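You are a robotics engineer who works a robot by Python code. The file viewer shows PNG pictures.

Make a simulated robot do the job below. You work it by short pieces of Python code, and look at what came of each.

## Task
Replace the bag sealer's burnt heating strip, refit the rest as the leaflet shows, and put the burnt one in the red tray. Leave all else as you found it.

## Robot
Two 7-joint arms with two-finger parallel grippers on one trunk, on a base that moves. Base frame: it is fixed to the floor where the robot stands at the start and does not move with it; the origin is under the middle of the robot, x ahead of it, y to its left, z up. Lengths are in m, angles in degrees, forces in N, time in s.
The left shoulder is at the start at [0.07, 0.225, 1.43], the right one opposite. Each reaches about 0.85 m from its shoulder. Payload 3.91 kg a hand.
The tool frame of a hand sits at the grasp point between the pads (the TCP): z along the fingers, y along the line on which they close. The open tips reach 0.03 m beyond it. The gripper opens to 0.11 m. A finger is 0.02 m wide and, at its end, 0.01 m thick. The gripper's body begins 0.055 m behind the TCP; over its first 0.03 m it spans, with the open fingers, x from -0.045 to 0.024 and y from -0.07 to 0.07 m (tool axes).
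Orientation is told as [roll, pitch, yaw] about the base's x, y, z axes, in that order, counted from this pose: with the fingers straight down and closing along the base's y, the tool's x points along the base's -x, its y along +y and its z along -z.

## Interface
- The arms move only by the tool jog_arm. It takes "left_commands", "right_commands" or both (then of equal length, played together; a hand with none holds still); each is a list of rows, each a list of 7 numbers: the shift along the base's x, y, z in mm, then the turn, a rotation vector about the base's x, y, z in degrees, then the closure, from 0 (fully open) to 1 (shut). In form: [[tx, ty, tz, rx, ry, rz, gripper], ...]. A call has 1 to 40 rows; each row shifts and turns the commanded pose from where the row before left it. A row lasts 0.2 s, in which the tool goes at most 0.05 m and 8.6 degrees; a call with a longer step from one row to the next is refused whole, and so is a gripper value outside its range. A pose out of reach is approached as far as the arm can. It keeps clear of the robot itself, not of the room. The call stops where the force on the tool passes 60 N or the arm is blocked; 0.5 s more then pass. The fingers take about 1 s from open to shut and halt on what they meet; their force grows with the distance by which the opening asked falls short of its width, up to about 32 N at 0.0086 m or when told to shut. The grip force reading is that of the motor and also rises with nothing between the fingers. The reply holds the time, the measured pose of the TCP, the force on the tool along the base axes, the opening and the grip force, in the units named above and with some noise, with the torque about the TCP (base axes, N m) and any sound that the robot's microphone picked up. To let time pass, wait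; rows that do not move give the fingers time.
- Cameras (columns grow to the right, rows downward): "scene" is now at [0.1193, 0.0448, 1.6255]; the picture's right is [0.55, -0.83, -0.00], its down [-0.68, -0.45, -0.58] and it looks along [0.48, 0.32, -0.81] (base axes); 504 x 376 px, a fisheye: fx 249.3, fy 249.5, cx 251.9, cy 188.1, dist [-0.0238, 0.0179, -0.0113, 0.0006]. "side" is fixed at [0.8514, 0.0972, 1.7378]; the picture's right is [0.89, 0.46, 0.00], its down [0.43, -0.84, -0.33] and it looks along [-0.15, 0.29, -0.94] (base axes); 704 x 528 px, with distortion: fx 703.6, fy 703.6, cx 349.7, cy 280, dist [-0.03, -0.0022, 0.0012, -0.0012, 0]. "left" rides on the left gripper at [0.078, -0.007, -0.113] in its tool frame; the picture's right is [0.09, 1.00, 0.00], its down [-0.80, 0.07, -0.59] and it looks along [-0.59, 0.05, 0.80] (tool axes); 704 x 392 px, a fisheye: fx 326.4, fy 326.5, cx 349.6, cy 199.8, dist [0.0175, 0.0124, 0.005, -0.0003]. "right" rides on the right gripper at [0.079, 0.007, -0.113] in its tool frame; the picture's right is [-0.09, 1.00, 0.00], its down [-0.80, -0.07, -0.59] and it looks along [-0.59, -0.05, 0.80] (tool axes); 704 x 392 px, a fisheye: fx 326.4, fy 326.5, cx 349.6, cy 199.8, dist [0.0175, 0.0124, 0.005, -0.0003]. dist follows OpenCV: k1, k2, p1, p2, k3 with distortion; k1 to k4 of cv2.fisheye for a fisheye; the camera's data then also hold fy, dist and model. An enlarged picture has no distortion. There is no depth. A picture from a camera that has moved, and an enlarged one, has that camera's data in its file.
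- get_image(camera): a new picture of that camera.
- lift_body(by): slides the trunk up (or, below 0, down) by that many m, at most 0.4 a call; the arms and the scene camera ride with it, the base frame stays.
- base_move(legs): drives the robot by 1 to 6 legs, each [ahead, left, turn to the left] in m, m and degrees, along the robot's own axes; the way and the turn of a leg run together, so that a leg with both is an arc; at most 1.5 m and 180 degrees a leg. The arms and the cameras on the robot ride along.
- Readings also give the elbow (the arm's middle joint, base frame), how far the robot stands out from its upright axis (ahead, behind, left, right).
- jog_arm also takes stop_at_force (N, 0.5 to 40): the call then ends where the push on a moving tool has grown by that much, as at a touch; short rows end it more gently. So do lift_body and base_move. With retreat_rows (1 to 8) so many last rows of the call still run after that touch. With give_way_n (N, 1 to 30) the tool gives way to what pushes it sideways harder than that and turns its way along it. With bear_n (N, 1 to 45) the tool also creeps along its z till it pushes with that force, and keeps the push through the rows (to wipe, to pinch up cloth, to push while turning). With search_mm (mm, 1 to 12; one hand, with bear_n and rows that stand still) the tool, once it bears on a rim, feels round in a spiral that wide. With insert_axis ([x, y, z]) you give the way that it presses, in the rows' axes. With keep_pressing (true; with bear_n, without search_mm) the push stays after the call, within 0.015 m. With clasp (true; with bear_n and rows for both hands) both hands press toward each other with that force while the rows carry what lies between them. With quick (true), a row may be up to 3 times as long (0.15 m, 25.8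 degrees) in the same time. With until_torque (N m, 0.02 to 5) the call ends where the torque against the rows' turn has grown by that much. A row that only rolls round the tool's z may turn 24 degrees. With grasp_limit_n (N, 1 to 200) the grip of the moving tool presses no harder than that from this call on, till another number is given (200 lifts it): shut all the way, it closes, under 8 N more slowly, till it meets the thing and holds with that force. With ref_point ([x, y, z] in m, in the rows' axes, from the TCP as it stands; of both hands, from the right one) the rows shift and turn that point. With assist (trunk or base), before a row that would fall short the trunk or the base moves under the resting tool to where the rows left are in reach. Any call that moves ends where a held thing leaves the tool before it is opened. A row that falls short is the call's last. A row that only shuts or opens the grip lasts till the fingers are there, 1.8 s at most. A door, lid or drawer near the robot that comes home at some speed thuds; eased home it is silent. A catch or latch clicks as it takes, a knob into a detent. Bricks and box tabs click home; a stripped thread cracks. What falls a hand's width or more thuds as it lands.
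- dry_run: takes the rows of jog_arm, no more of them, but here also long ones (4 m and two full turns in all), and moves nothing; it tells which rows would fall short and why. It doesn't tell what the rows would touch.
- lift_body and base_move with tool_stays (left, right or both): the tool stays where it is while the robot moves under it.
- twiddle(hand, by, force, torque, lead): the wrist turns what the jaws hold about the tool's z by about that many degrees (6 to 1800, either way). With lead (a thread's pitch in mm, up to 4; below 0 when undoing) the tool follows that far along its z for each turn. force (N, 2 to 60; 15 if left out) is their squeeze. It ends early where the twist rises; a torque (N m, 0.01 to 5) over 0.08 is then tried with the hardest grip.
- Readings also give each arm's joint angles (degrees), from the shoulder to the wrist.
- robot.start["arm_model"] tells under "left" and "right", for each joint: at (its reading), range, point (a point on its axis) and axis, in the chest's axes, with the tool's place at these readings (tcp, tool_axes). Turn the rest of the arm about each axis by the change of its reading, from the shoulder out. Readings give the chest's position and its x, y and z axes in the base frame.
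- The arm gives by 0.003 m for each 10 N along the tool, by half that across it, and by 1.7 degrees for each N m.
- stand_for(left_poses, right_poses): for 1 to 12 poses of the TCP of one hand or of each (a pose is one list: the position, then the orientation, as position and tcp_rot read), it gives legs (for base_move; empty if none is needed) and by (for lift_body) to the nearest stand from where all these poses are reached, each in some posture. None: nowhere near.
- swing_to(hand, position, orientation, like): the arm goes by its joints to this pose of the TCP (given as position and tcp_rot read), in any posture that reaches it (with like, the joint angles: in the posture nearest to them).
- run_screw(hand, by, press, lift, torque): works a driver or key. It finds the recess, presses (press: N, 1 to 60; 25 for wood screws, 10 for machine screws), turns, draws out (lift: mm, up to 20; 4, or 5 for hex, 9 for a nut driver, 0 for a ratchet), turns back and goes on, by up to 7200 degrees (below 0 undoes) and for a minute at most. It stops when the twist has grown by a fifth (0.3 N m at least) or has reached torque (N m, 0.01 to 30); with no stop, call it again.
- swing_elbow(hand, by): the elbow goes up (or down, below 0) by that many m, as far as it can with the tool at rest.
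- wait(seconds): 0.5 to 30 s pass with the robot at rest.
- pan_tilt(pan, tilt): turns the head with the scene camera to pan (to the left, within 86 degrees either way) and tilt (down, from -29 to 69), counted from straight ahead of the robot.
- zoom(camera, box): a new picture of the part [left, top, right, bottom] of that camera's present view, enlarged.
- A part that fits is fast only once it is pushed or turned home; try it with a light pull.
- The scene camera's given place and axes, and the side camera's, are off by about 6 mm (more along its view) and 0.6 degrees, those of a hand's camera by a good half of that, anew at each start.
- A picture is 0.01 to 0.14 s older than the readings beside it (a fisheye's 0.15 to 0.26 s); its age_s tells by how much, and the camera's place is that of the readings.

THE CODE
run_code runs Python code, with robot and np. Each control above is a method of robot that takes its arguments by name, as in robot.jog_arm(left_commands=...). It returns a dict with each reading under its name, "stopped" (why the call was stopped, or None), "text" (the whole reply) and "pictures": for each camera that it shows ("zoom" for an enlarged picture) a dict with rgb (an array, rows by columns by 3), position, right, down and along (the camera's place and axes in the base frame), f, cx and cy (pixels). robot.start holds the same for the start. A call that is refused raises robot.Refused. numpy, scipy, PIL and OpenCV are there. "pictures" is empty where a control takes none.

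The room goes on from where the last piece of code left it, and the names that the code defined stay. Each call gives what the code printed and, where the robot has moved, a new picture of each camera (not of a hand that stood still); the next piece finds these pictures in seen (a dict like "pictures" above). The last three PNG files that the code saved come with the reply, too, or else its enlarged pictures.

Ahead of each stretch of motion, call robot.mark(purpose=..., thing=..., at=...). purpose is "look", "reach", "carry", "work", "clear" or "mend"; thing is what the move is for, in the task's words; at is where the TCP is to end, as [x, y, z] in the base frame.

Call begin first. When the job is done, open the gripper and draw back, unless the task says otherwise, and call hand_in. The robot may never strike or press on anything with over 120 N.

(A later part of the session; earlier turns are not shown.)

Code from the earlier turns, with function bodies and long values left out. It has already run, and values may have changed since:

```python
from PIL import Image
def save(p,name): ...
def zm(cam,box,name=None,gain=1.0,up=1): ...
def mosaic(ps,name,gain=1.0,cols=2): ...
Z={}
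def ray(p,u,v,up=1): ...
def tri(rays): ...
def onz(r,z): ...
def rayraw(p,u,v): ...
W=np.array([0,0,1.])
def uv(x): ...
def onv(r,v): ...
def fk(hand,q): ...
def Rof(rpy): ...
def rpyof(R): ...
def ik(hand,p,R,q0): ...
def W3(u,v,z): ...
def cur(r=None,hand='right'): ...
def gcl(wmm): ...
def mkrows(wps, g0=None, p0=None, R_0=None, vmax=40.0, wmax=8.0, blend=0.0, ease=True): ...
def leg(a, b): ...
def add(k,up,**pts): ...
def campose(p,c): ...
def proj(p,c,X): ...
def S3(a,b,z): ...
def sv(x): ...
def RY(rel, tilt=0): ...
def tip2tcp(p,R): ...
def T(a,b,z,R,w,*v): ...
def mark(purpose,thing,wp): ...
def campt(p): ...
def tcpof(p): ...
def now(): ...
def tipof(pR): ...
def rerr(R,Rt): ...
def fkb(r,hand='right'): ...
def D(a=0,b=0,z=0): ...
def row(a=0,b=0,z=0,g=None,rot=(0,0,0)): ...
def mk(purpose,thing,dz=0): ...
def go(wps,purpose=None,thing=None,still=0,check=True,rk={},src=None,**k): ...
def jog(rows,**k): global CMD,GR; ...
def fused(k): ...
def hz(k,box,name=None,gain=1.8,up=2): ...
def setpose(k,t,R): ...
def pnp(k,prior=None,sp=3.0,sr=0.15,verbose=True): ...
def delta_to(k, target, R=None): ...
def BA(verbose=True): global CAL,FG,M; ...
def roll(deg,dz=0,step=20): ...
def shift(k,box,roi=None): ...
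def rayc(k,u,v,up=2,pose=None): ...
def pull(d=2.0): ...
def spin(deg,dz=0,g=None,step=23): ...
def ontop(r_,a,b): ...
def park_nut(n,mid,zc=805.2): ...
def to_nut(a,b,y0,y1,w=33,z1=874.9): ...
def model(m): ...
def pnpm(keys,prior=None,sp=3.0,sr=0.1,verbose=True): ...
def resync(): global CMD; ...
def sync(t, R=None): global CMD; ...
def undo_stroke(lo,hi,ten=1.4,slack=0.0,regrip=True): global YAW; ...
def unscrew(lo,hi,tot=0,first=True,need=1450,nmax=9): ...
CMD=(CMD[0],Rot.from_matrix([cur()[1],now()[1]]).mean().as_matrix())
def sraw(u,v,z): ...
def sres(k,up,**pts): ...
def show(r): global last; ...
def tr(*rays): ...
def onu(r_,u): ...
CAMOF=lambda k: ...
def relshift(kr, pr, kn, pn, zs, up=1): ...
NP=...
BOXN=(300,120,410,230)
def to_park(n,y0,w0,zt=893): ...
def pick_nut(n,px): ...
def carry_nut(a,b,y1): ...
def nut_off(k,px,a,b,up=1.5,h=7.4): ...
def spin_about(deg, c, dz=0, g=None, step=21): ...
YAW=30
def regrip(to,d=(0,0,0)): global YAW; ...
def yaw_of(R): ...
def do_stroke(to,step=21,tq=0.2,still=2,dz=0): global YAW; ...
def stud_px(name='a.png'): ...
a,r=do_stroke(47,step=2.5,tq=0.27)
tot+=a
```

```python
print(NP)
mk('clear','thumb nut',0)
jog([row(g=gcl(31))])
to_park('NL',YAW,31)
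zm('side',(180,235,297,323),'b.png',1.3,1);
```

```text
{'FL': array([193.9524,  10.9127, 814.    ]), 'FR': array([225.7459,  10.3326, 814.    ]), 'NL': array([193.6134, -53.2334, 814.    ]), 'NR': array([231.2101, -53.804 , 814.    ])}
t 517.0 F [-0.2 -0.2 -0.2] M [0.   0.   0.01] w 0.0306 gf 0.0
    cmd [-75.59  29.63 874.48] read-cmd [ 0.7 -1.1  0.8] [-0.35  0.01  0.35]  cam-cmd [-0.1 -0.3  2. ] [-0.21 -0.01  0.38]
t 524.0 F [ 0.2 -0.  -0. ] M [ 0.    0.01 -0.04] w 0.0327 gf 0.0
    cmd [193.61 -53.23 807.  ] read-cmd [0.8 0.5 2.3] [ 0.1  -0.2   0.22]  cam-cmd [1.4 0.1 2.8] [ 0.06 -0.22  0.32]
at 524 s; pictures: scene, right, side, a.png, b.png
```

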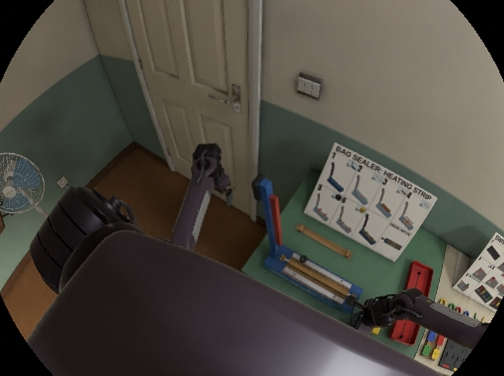

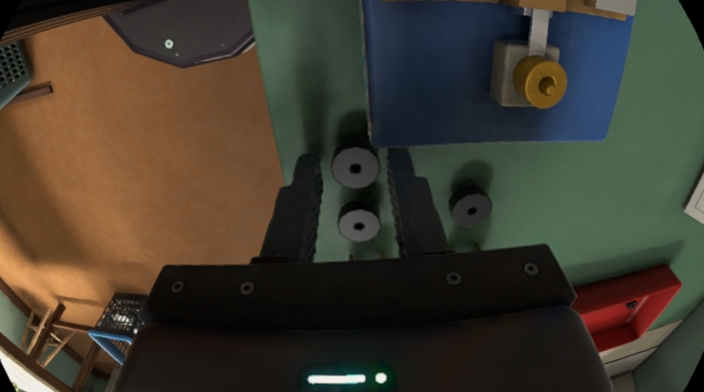

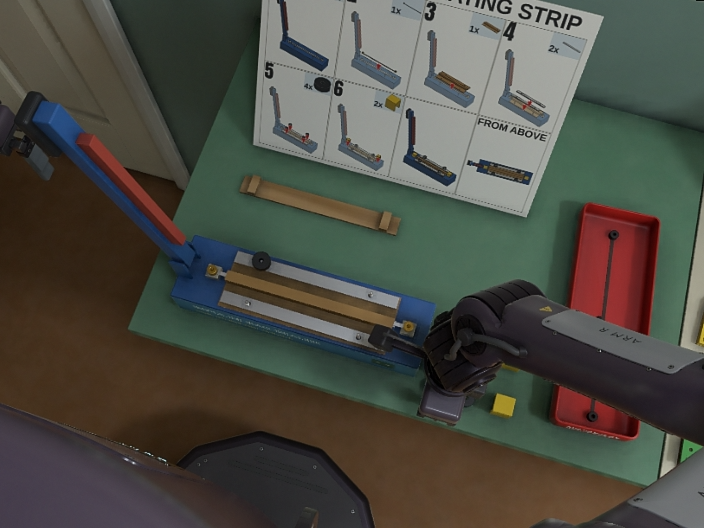

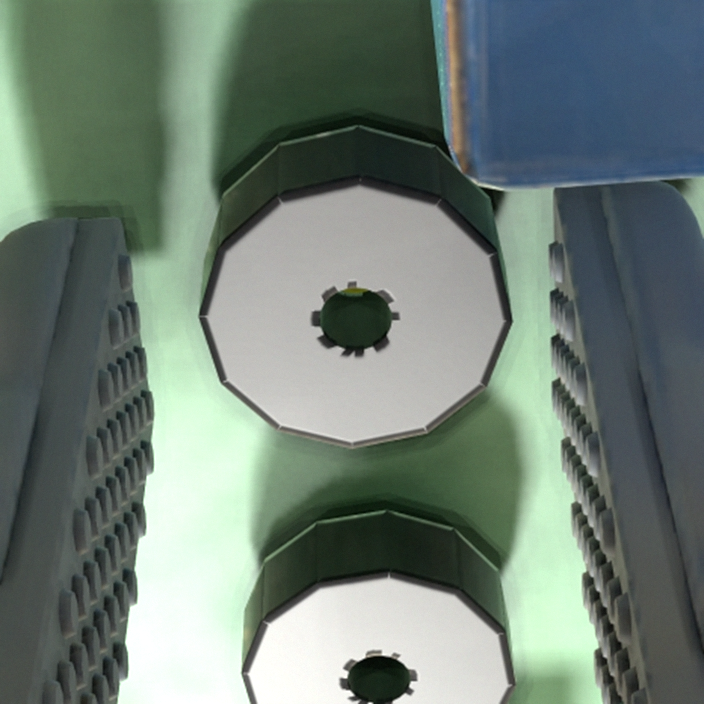

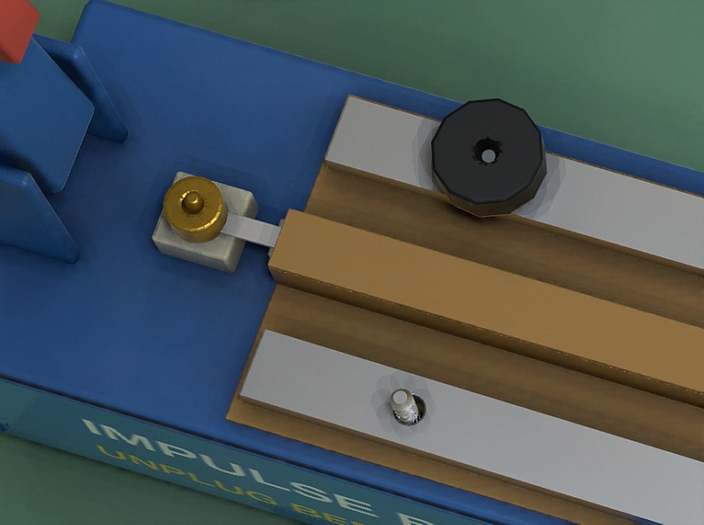

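```python
pick_nut('NL',(356,318))
carry_nut(-75.14,-29.03,210); YAW=210
hz('g0',(200,40,480,250),'a.png',up=1.5,gain=2.0)
hz('g0n',BOXN,'b.png',up=1,gain=2.0);
```

```text
nut [193.4 -52.  814. ] tip [194.7  -52.89 809.15] d [-1.3   0.89 -2.55]
t 525.8 F [ 0. -0.  0.] M [ 0.    0.01 -0.01] w 0.0241 gf 19.3
    cmd [192.31 -52.34 804.45] read-cmd [ 0.5 -1.1  1.5] [-0.1  -0.3   0.32]  cam-cmd [ 1.1 -0.8  3. ] [-0.12 -0.24  0.35]
    resync [193.01 -53.22 806.07]
t 530.2 F [ 0.2  0.1 -0.2] M [0.01 0.01 0.  ] w 0.0241 gf 19.1
    cmd [-75.14 -29.03 888.  ] read-cmd [-2.1 -0.6  0.1] [-0.11 -0.41  0.52]  cam-cmd [-0.5 -1.   1.8] [-0.07 -0.4   0.45]
at 530 s; pictures: scene, right, side, a.png, b.png
```

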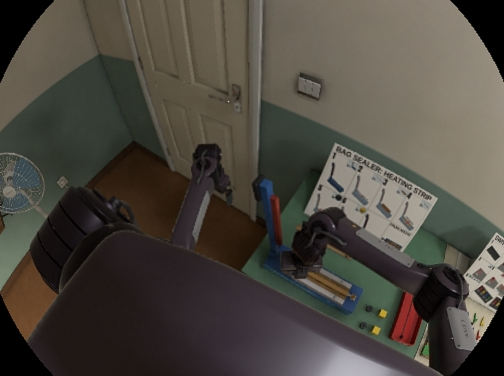

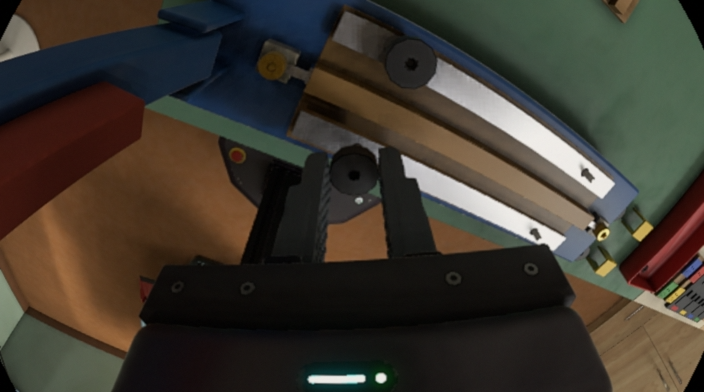

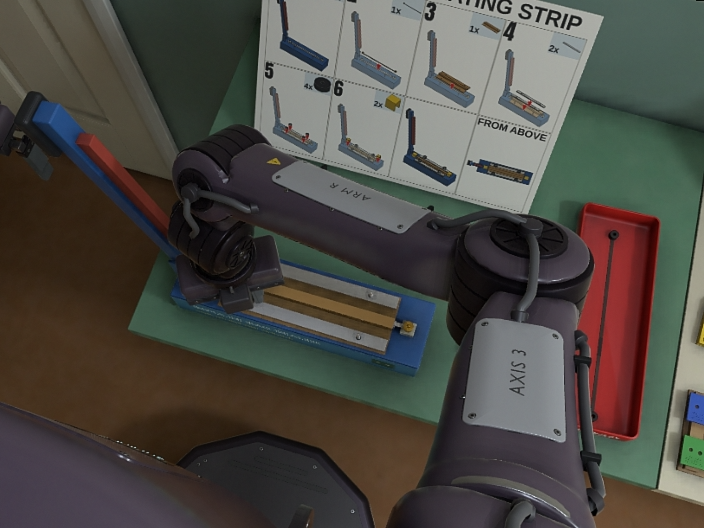

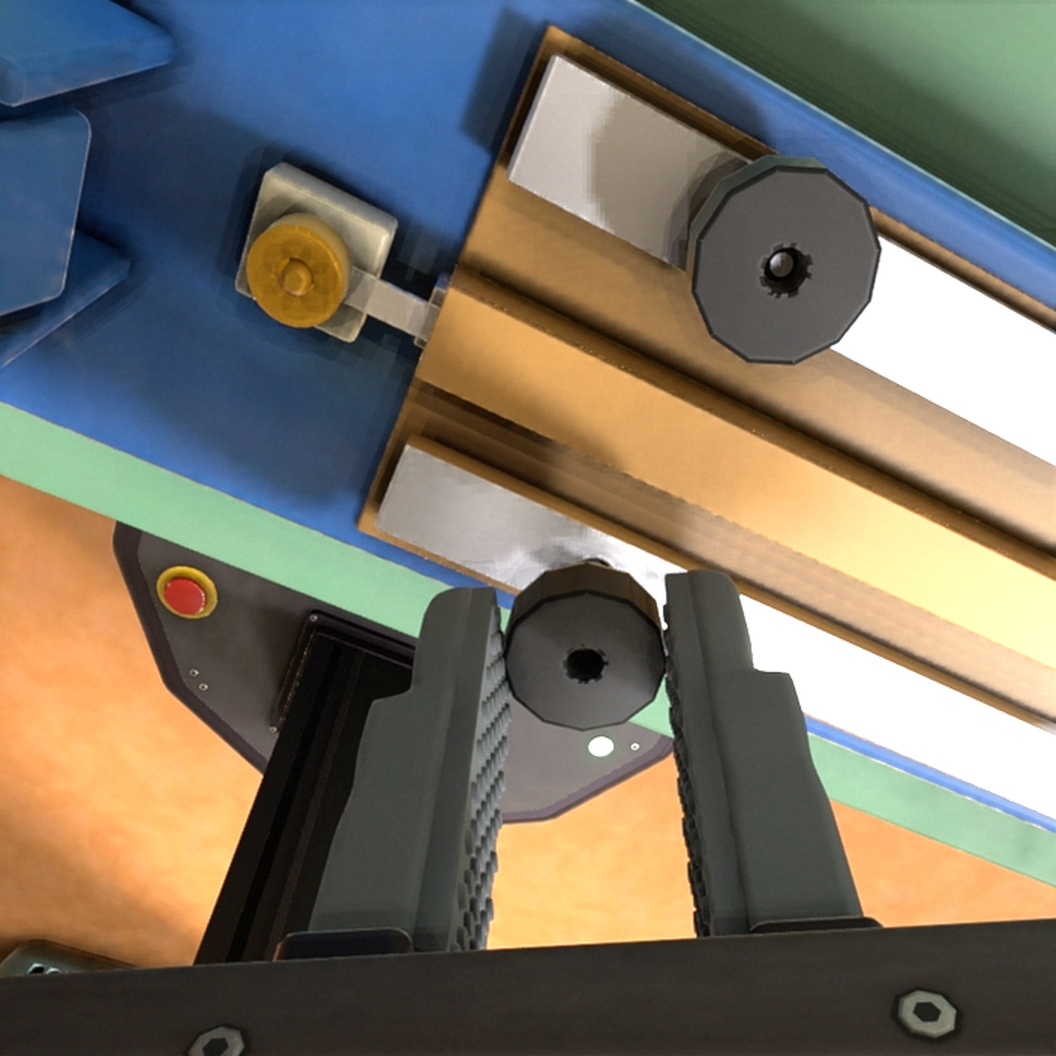

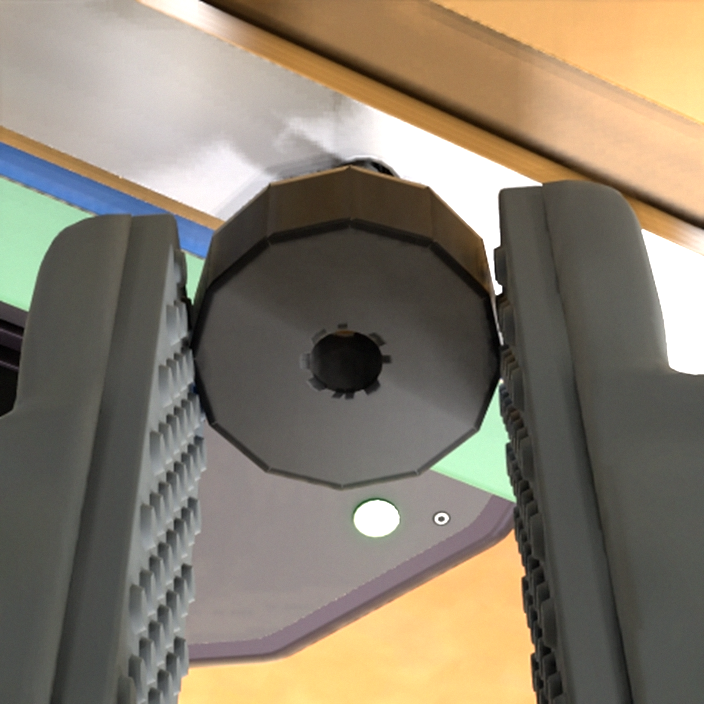

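```python
hz('g0r',(500,130,640,270),'a.png',up=1.5,gain=1.6)
hz('g0l',(245,25,445,105),'b.png',up=2,gain=1.8)
P=model(M); print({k:sv(v).round(2) for k,v in P.items() if k[:3] in('pos','stu','nut','cov','rid')})
```

```text
{'nutFL': array([-75.14,  29.03, 881.82]), 'covFL': array([-113.96,   39.88,  861.64]), 'ridL_F': array([-113.96,    6.9 ,  873.52]), 'nutFR': array([ 75.14,  29.03, 881.82]), 'covFR': array([113.96,  39.88, 861.64]), 'ridR_F': array([113.96,   6.9 , 873.52]), 'nutNL': array([-75.14, -29.03, 881.82]), 'covNL': array([-113.96,  -39.88,  861.64]), 'ridL_N': array([-113.96,   -6.9 ,  873.52]), 'nutNR': array([ 75.14, -29.03, 881.82]), 'covNR': array([113.96, -39.88, 861.64]), 'ridR_N': array([113.96,  -6.9 , 873.52]), 'postL': array([-133.23,   -0.  ,  881.38]), 'studFL': array([-75.14,  29.03, 878.59]), 'studNL': array([-75.14, -29.03, 878.59]), 'postR': array([133.23,  -0.  , 881.38]), 'studFR': array([ 75.14,  29.03, 878.59]), 'studNR': array([ 75.14, -29.03, 878.59])}
at 530 s; pictures: a.png, b.png
```

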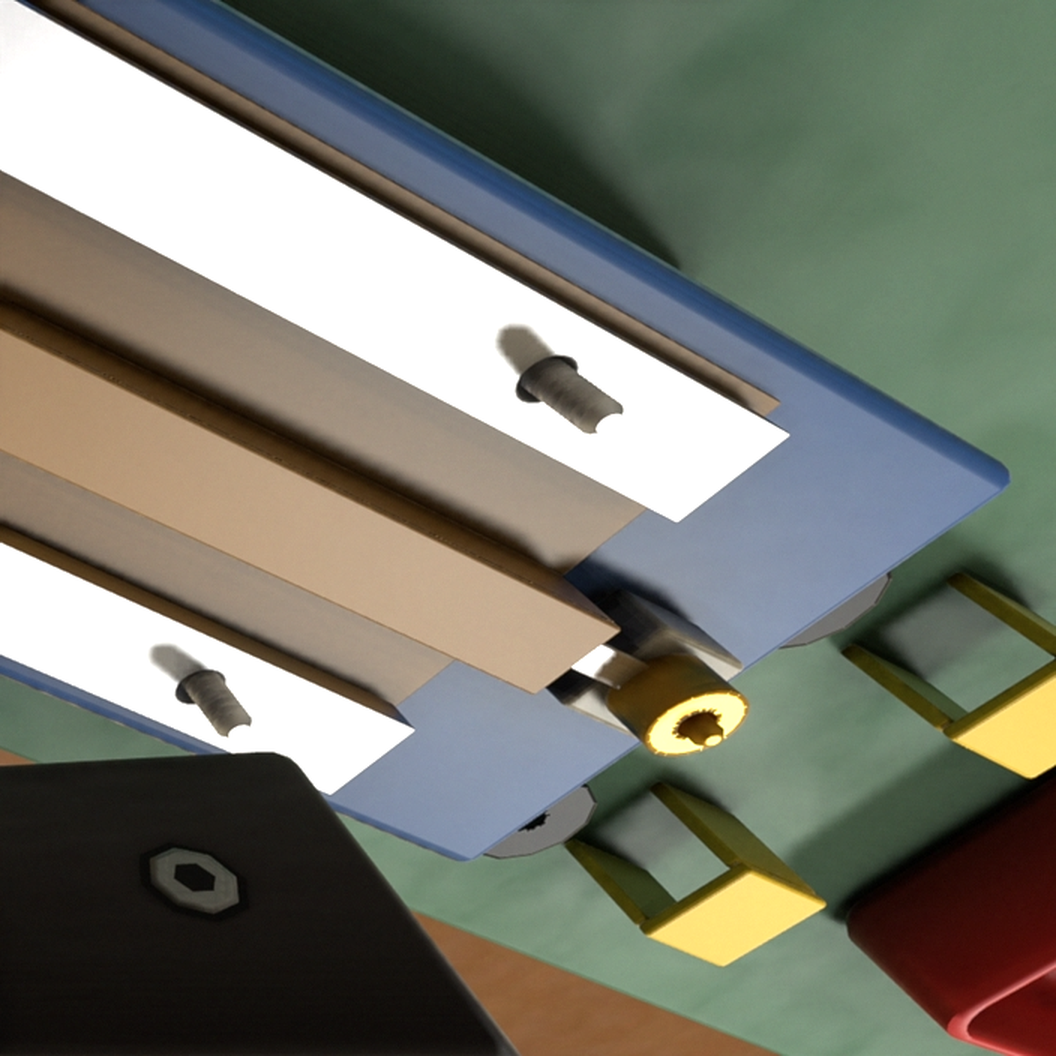

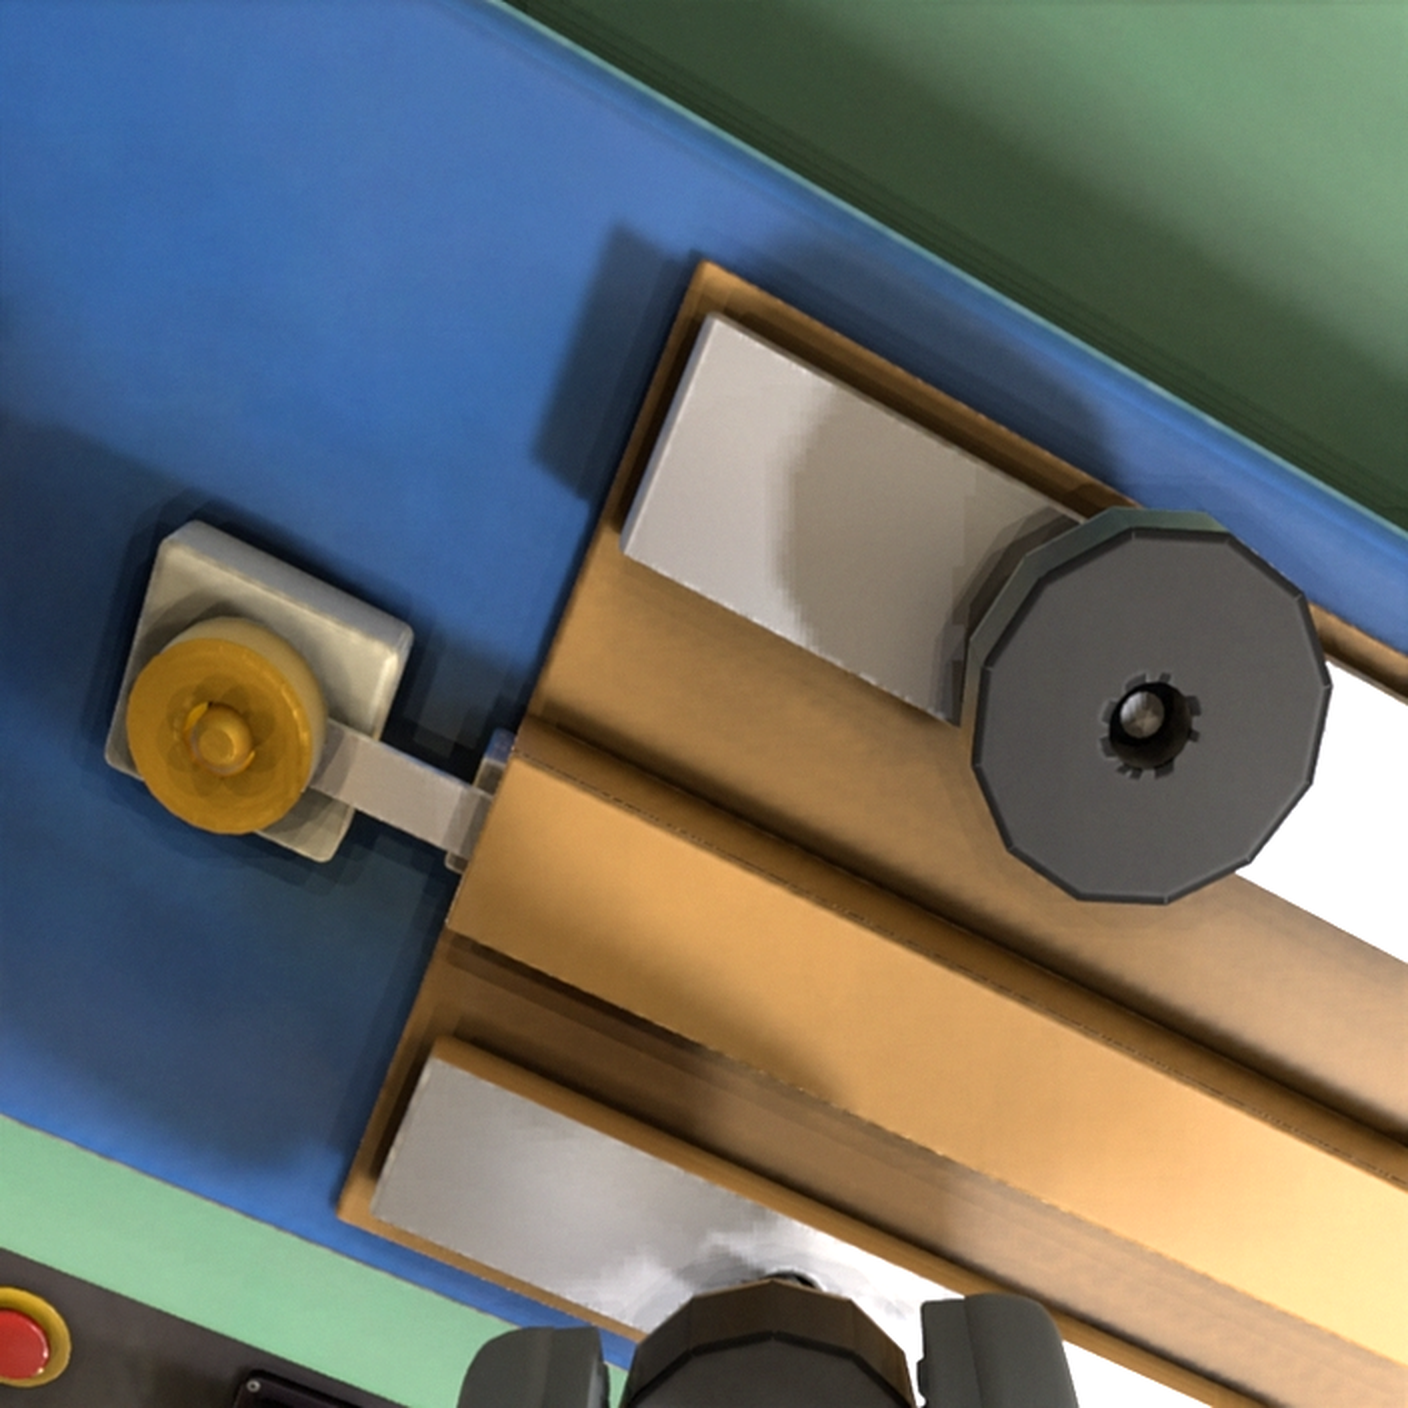

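```python
add('g0l',2,postL=(216,743),nutFL=(1152,724),studFL=(1143,713))
add('g0r',1.5,studFR=(609,424),studNR=(239,733),postR=(714,741))
def nut_off2(keys,kn,px,a,b,h=7.4):
    t,R=pnpm(keys,sp=1.5); tp=tipof((t,R)); c=sv(onz(rayc(kn,*px,1,(t,R)),(tp[2]+h)/1000))
    print('nut',c.round(2),'in hand',(c-tp)[:2].round(2),'off',(c[:2]-[a,b]).round(2),'tip',tp.round(2)); return t,R,c,tp
t,R,c,tp=nut_off2(['g0l','g0r'],'g0n',(346.5,361),-75.14,-29.03,7.9)
print(rerr(R,RY(210)))
```

```text
['g0l', 'g0r'] pnp tip [-76.61 -28.78 888.02] vs prior [-0.2   1.04 -0.54] [ 0.01 -0.01 -0.05] rms 0.11
nut [-76.31 -29.44 895.92] in hand [ 0.3  -0.66] off [-1.17 -0.41] tip [-76.61 -28.78 888.02]
[-0.0811 -0.4103  0.435 ]
at 530 s; pictures: none, as the robot has not moved
```

```python
def set_nut(t,R,c,tp,a,b,h,yaw,press=0.8):
    sync(t,R); e=(c-tp)[:2]*0.85; x,y=a-e[0],b-e[1]; ze=885.1-h-press
    go([T(x,y,tp[2]-2.2,RY(yaw),0,1.5),T(x,y,ze+2,RY(yaw),0,3),T(x,y,ze,RY(yaw),0,1)],'carry','thumb nut',still=3,stop_at_force=6)
    return e
e=set_nut(t,R,c,tp,-75.14,-29.03,7.9,210)
hz('g1n',BOXN,'a.png',up=1,gain=2.0)
hz('g1l',(245,25,445,105),'b.png',up=2,gain=1.8);
```

```text
t 531.8 F [ 0.1 -0.1 -0.2] M [ 0.02 -0.01  0.02] w 0.0241 gf 18.7
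    stopped in row 5 (right hand): the force on the tool changed by as much as was asked; the commanded pose now lies on the row's line, as far along as the tool got
    on path [-75.4  -28.47 884.42]
    cmd [-75.4  -28.47 884.42] read-cmd [2.2 1.7 0.2] [ 0.05 -0.09 -0.48]  cam-cmd [1.8 0.1 1.9] [ 0.15  0.04 -0.45]
at 532 s; pictures: scene, right, side, a.png, b.png
```

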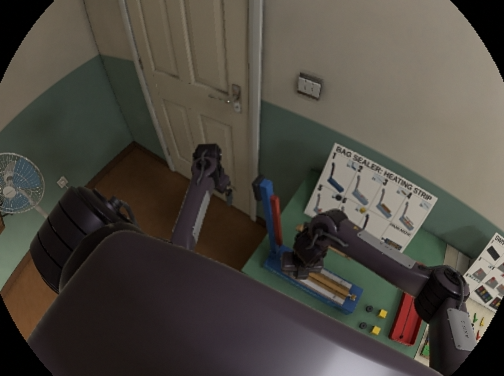

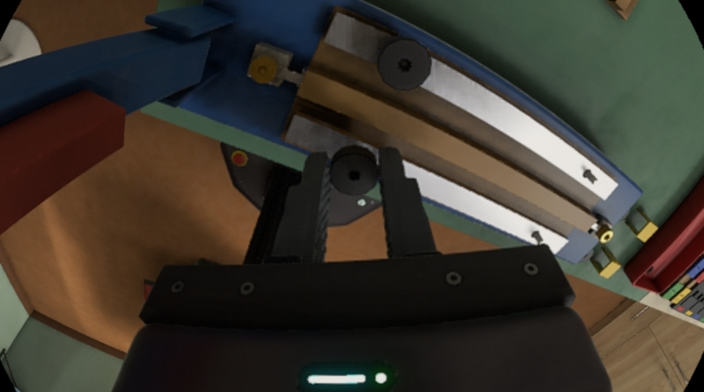

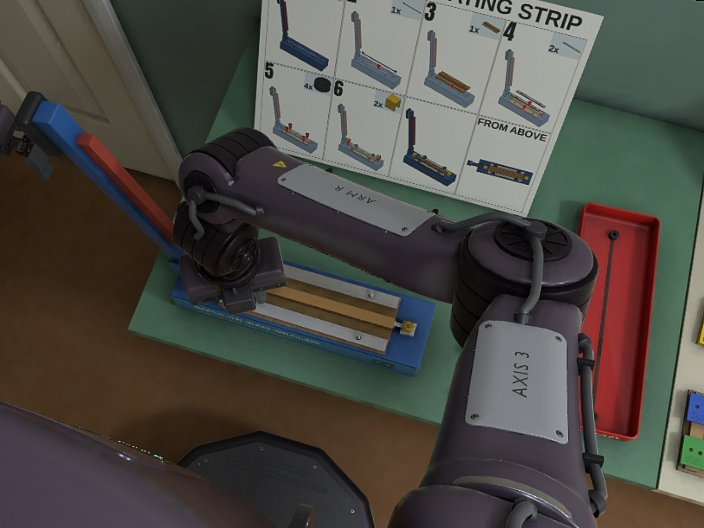

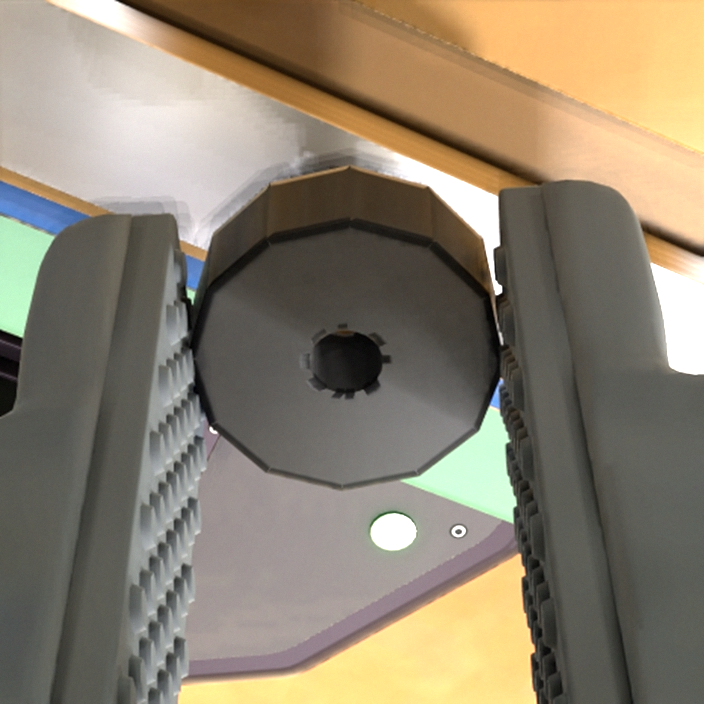

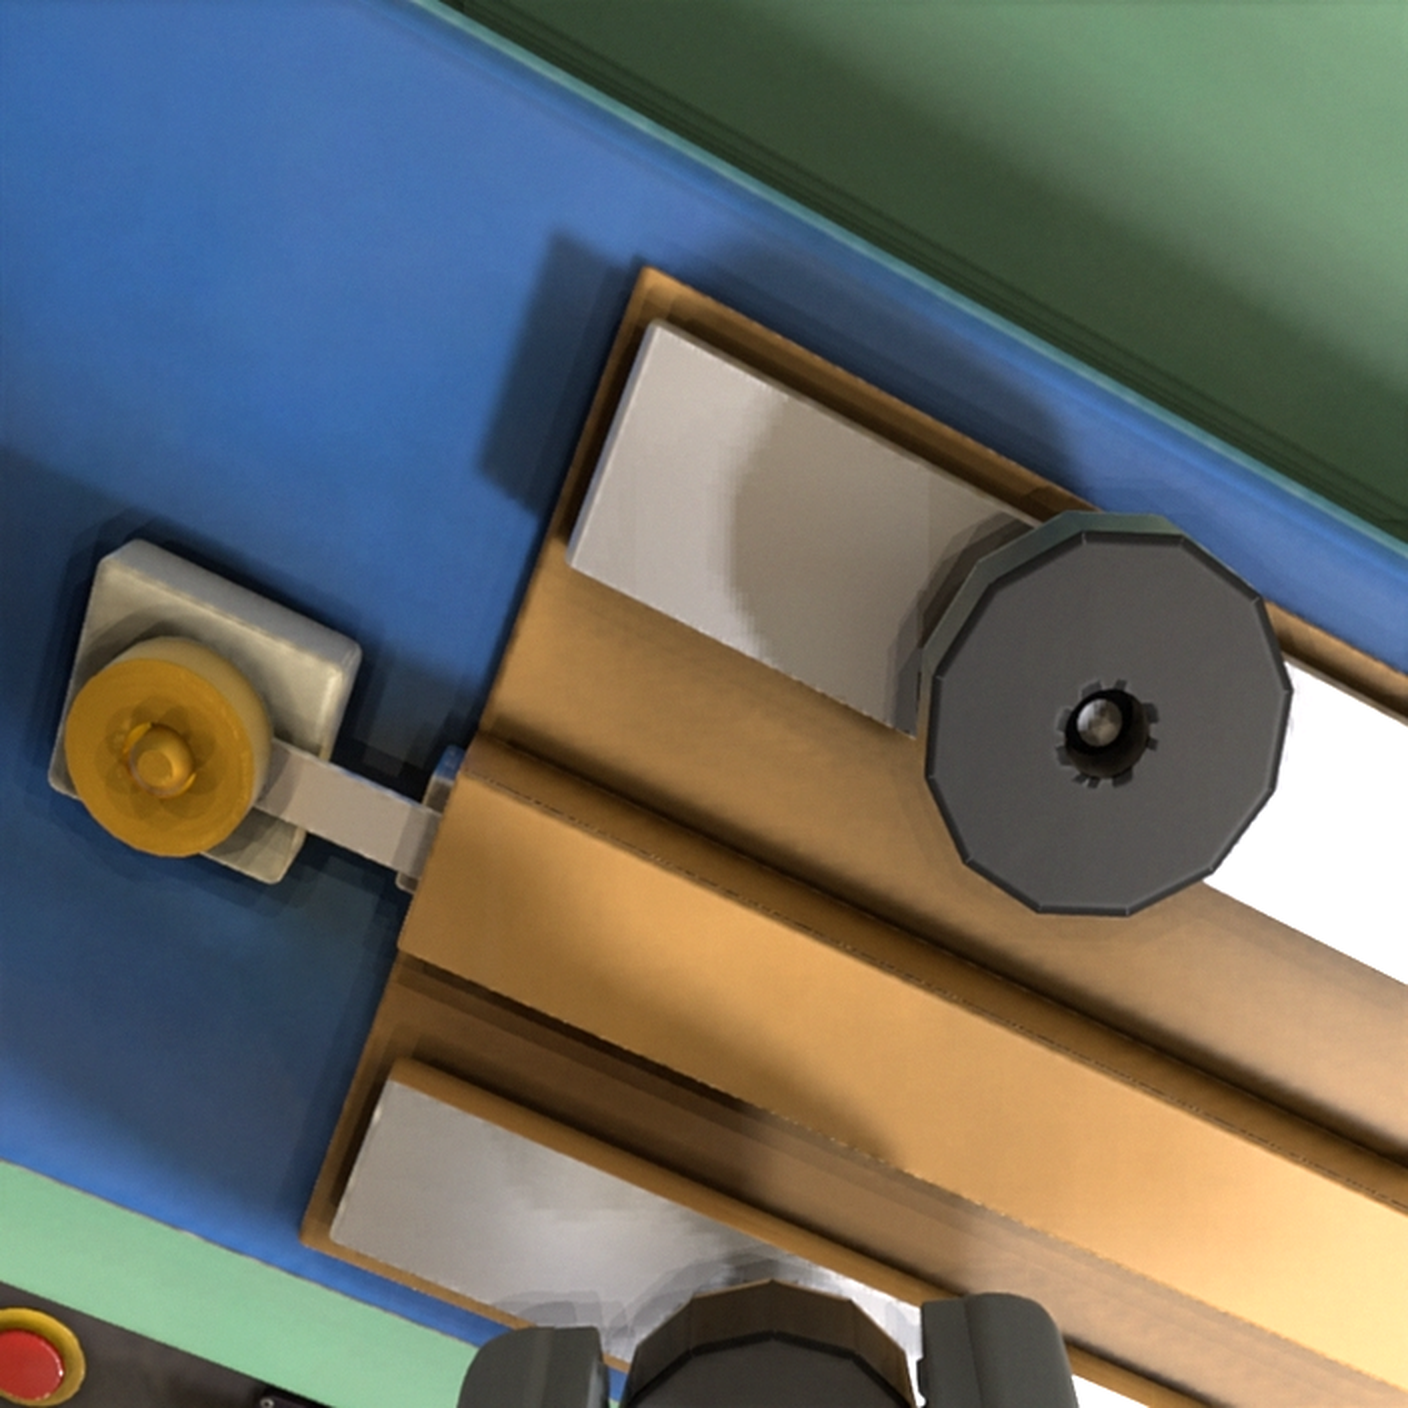

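```python
hz('g1r',(500,130,640,270),'a.png',up=1.5,gain=1.6)
add('g1l',2,postL=(153,766),nutFL=(1108,733),studFL=(1100,721))
t,R,c,tp=nut_off2(['g1l'],'g1n',(346.5,361),-75.14,-29.03,7.9)
print(rerr(R,RY(210)))
```

```text
['g1l'] pnp tip [-74.  -27.6 883.5] vs prior [-0.61 -0.03 -1.55] [-0.   -0.    0.01] rms 0.04
nut [-73.66 -28.29 891.4 ] in hand [ 0.34 -0.69] off [1.48 0.74] tip [-74.  -27.6 883.5]
[ 0.0939 -0.0277 -0.4555]
at 532 s; pictures: a.png
```

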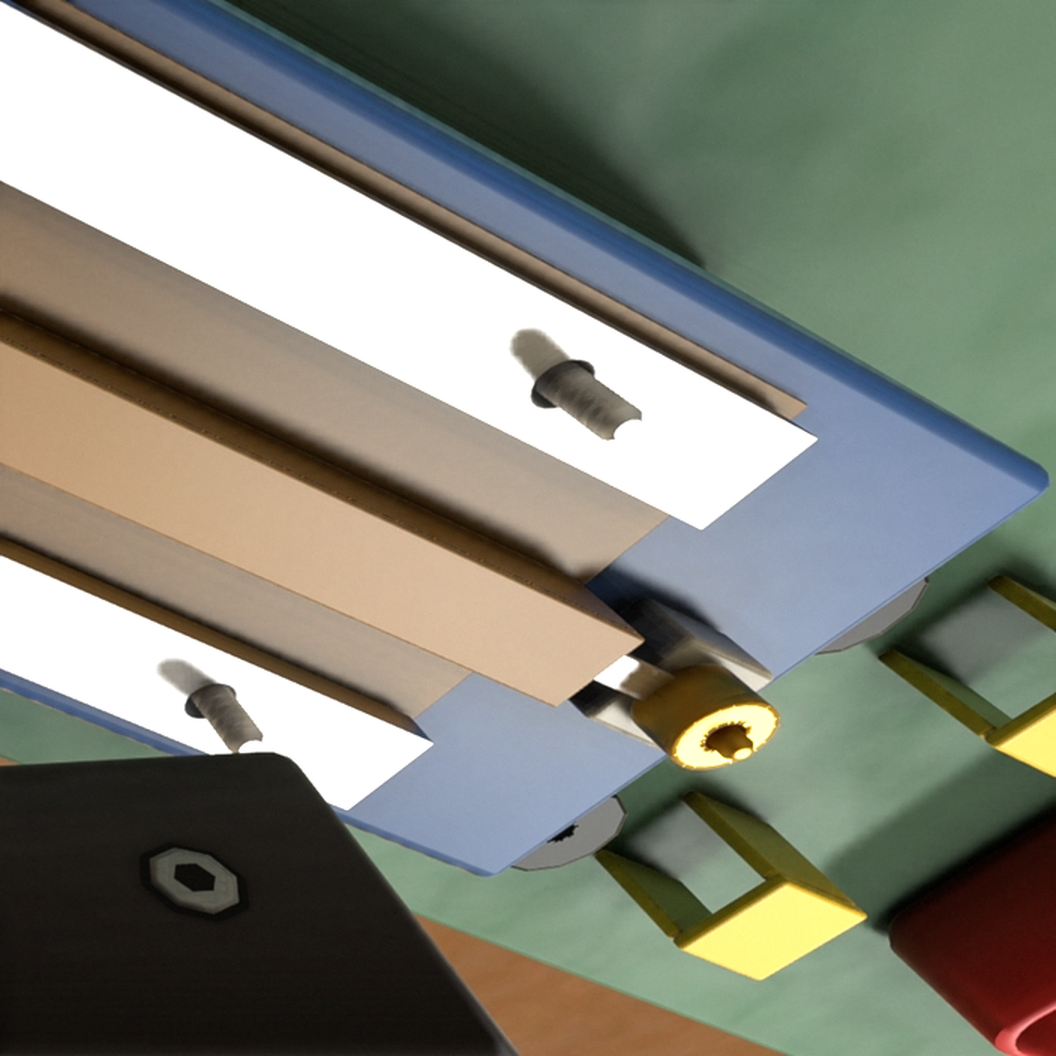

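```python
add('g1r',1.5,studFR=(628,430),studNR=(251,748),postR=(743,753))
t,R,c,tp=nut_off2(['g1l','g1r'],'g1n',(346.5,361),-75.14,-29.03,7.9)
sync(t,R)
d=(np.array([-75.14,-29.03])-c[:2])*0.8; dz=876.4-tp[2]; print(d,dz)
robot.mark(purpose='carry',thing='thumb nut',at=[round(float(x),4) for x in S3(-75.4,-28.5,906.4)])
r=jog([row(*d,0),row(),row(z=-1.2),row(z=-1.5),row(z=-1.5),row(z=(dz+4.2)/3),row(z=(dz+4.2)/3),row(z=(dz+4.2)/3)]+[row()]*3,stop_at_force=8)
hz('g2n',BOXN,'a.png',up=1,gain=2.0)
hz('g2l',(245,25,445,105),'b.png',up=2,gain=1.8);
```

```text
['g1l', 'g1r'] pnp tip [-74.01 -27.53 883.89] vs prior [-0.62  0.04 -1.16] [-0.01 -0.01  0.01] rms 0.09
nut [-73.67 -28.21 891.79] in hand [ 0.34 -0.69] off [1.47 0.82] tip [-74.01 -27.53 883.89]
[-1.1767 -0.6532] -7.487640064196739
t 534.1 F [-1. -2.  2.] M [-0.06  0.09 -0.01] w 0.0241 gf 19.0
    cmd [-75.19 -28.18 876.4 ] read-cmd [ 0.4 -1.2 -0.8] [-0.14  0.12  0.07]  cam-cmd [ 0.1 -1.9  1.3] [-0.19  0.15  0.14]
at 534 s; pictures: scene, right, side, a.png, b.png
```

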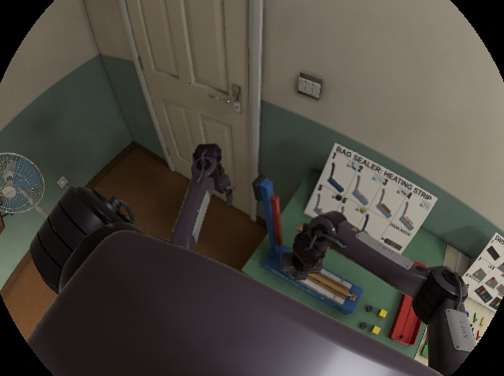

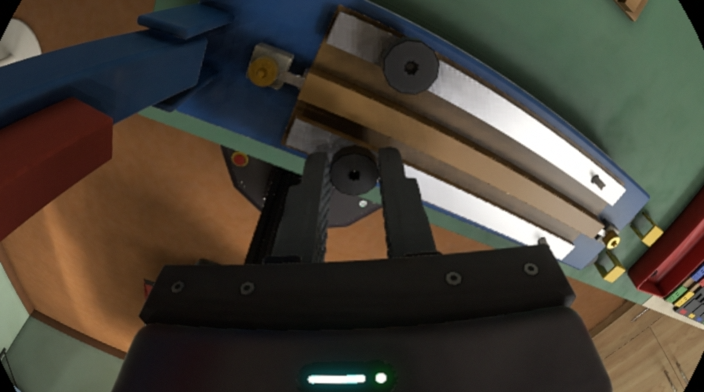

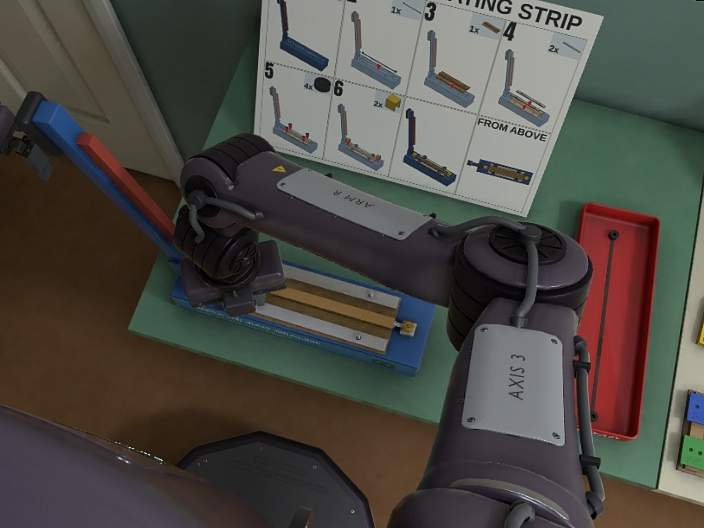

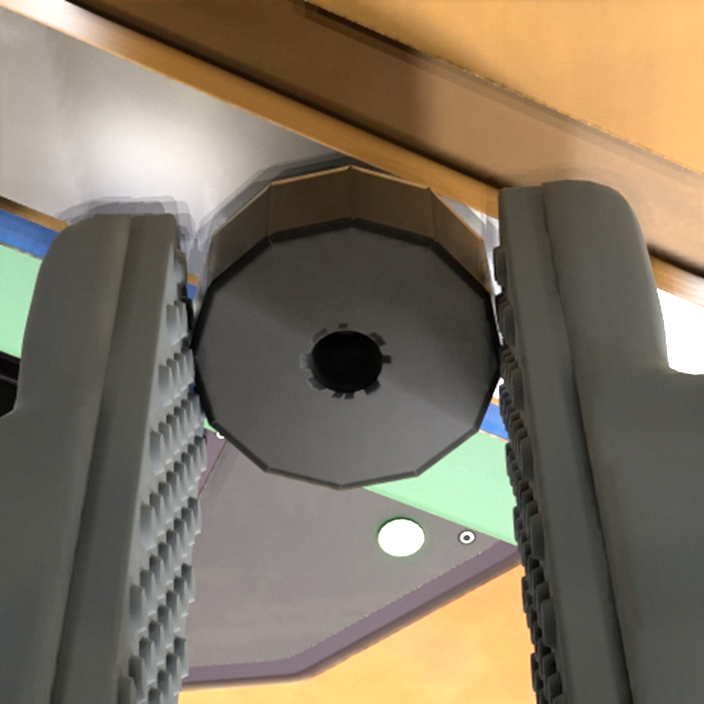

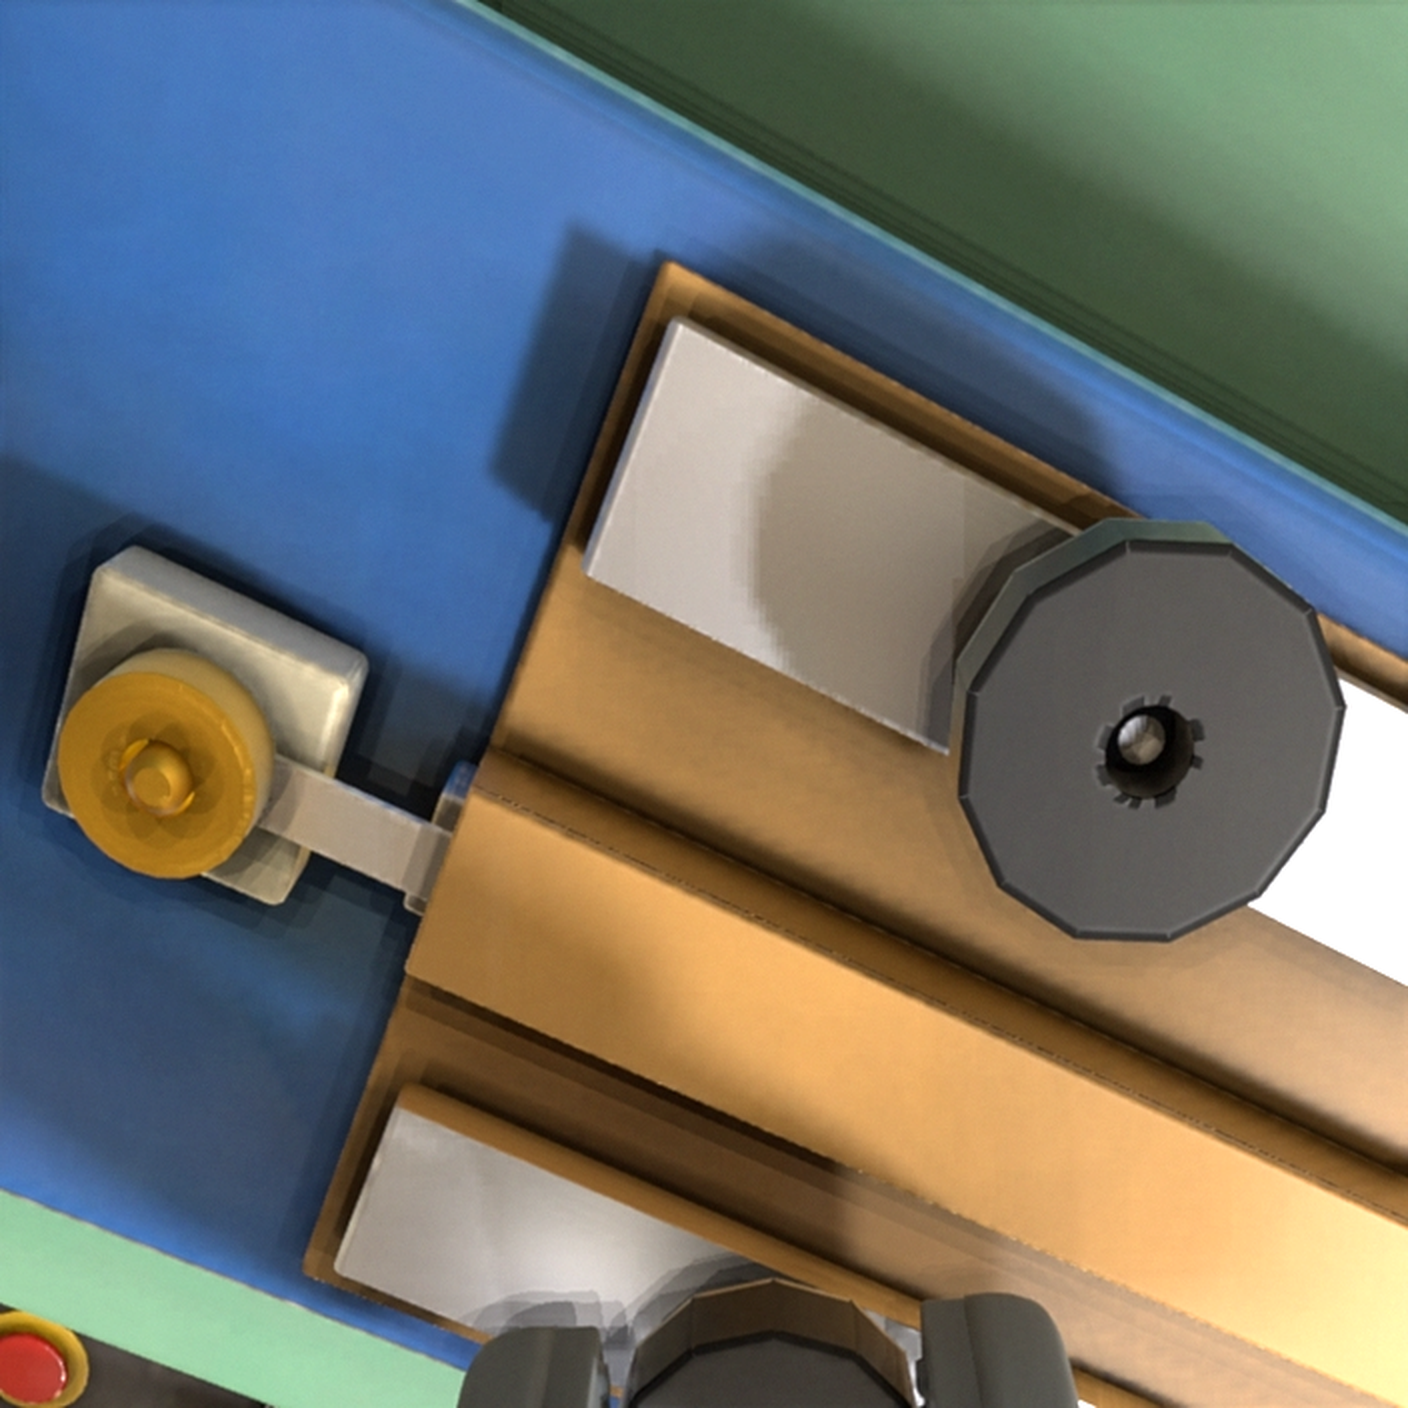

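```python
add('g2l',2,postL=(149,784),nutFL=(1150,751),studFL=(1140,738))
t,R,c,tp=nut_off2(['g2l'],'g2n',(346.5,361),-75.14,-29.03,7.9)
def first_stroke(e,to,press=1.0):
    global YAW
    s=tipof(CMD); cc=(s[0]+e[0],s[1]+e[1])
    robot.mark(purpose='work',thing='thumb nut',at=[round(float(x),4) for x in S3(cc[0],cc[1],904.6)])
    rows=[row(z=-press),row()]+spin_about(to-YAW,cc)+[row()]*3
    assert 'every row' in robot.dry_run(right_commands=rows)['text']
    r=jog(rows,until_torque=0.2); a=YAW-to; YAW=to; return a,r
tot,r=first_stroke((0.25,-0.55),0)
hz('g3n',BOXN,'a.png',up=1,gain=2.0);
```

```text
['g2l'] pnp tip [-75.11 -28.78 876.09] vs prior [-0.16  0.96 -0.14] [ 0.   -0.   -0.01] rms 0.05
nut [-74.74 -29.44 883.99] in hand [ 0.36 -0.66] off [ 0.4  -0.41] tip [-75.11 -28.78 876.09]
t 537.4 F [-1.9  0.1  4.5] M [0.   0.06 0.03] w 0.0241 gf 18.6
    cmd [-75.   -29.33 875.4 ] read-cmd [-0.4 -0.2  0.8] [-0.04 -0.18 -0.23]  cam-cmd [ 0.3 -0.9  1. ] [-0.07 -0.14 -0.23]
at 537 s; pictures: scene, right, side, a.png
```

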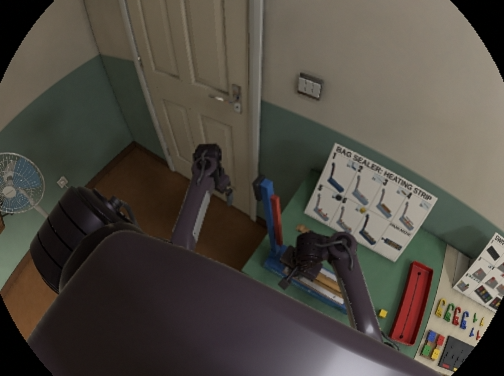

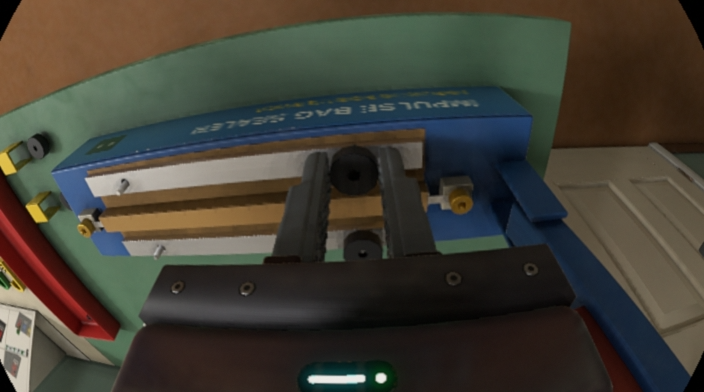

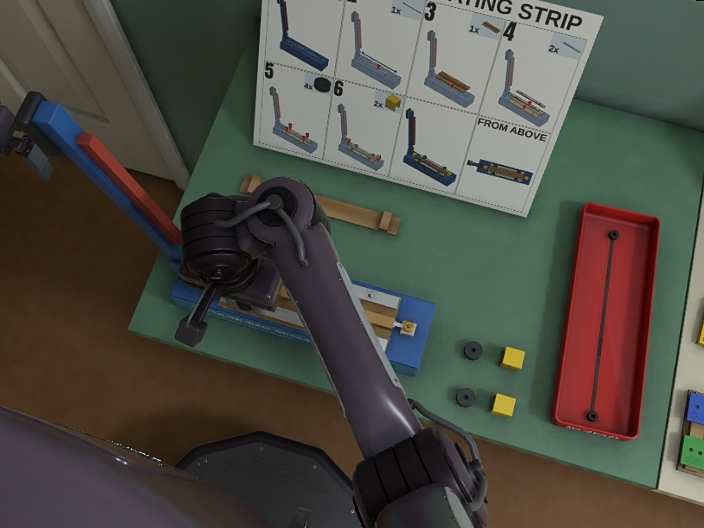

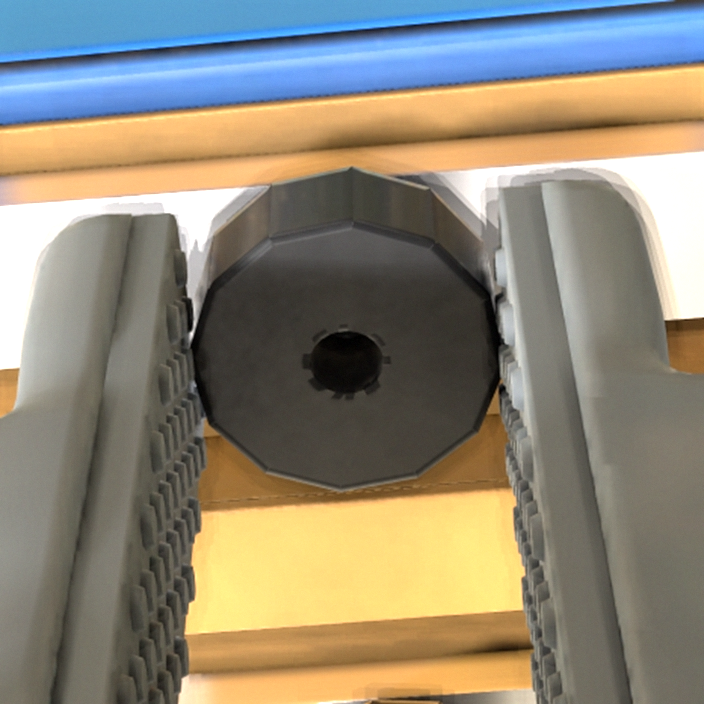

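```python
ps=[]
for k in ['f0','f1','g2n','g3n']:
    a=Z[k]['rgb'][300:420,287:407].astype(float); ps.append({'rgb':np.array(Image.fromarray(np.clip(255*(a/255)**0.6*1.6,0,255).astype('uint8')).resize((600,600),Image.LANCZOS))})
mosaic(ps,'a.png')
hz('g3l',(330,120,500,270),'b.png',up=1.5,gain=1.8)
hz('g3r',(60,140,200,280),'c.png',up=1.5,gain=1.8);
```

```text
at 537 s; pictures: a.png, b.png, c.png
```

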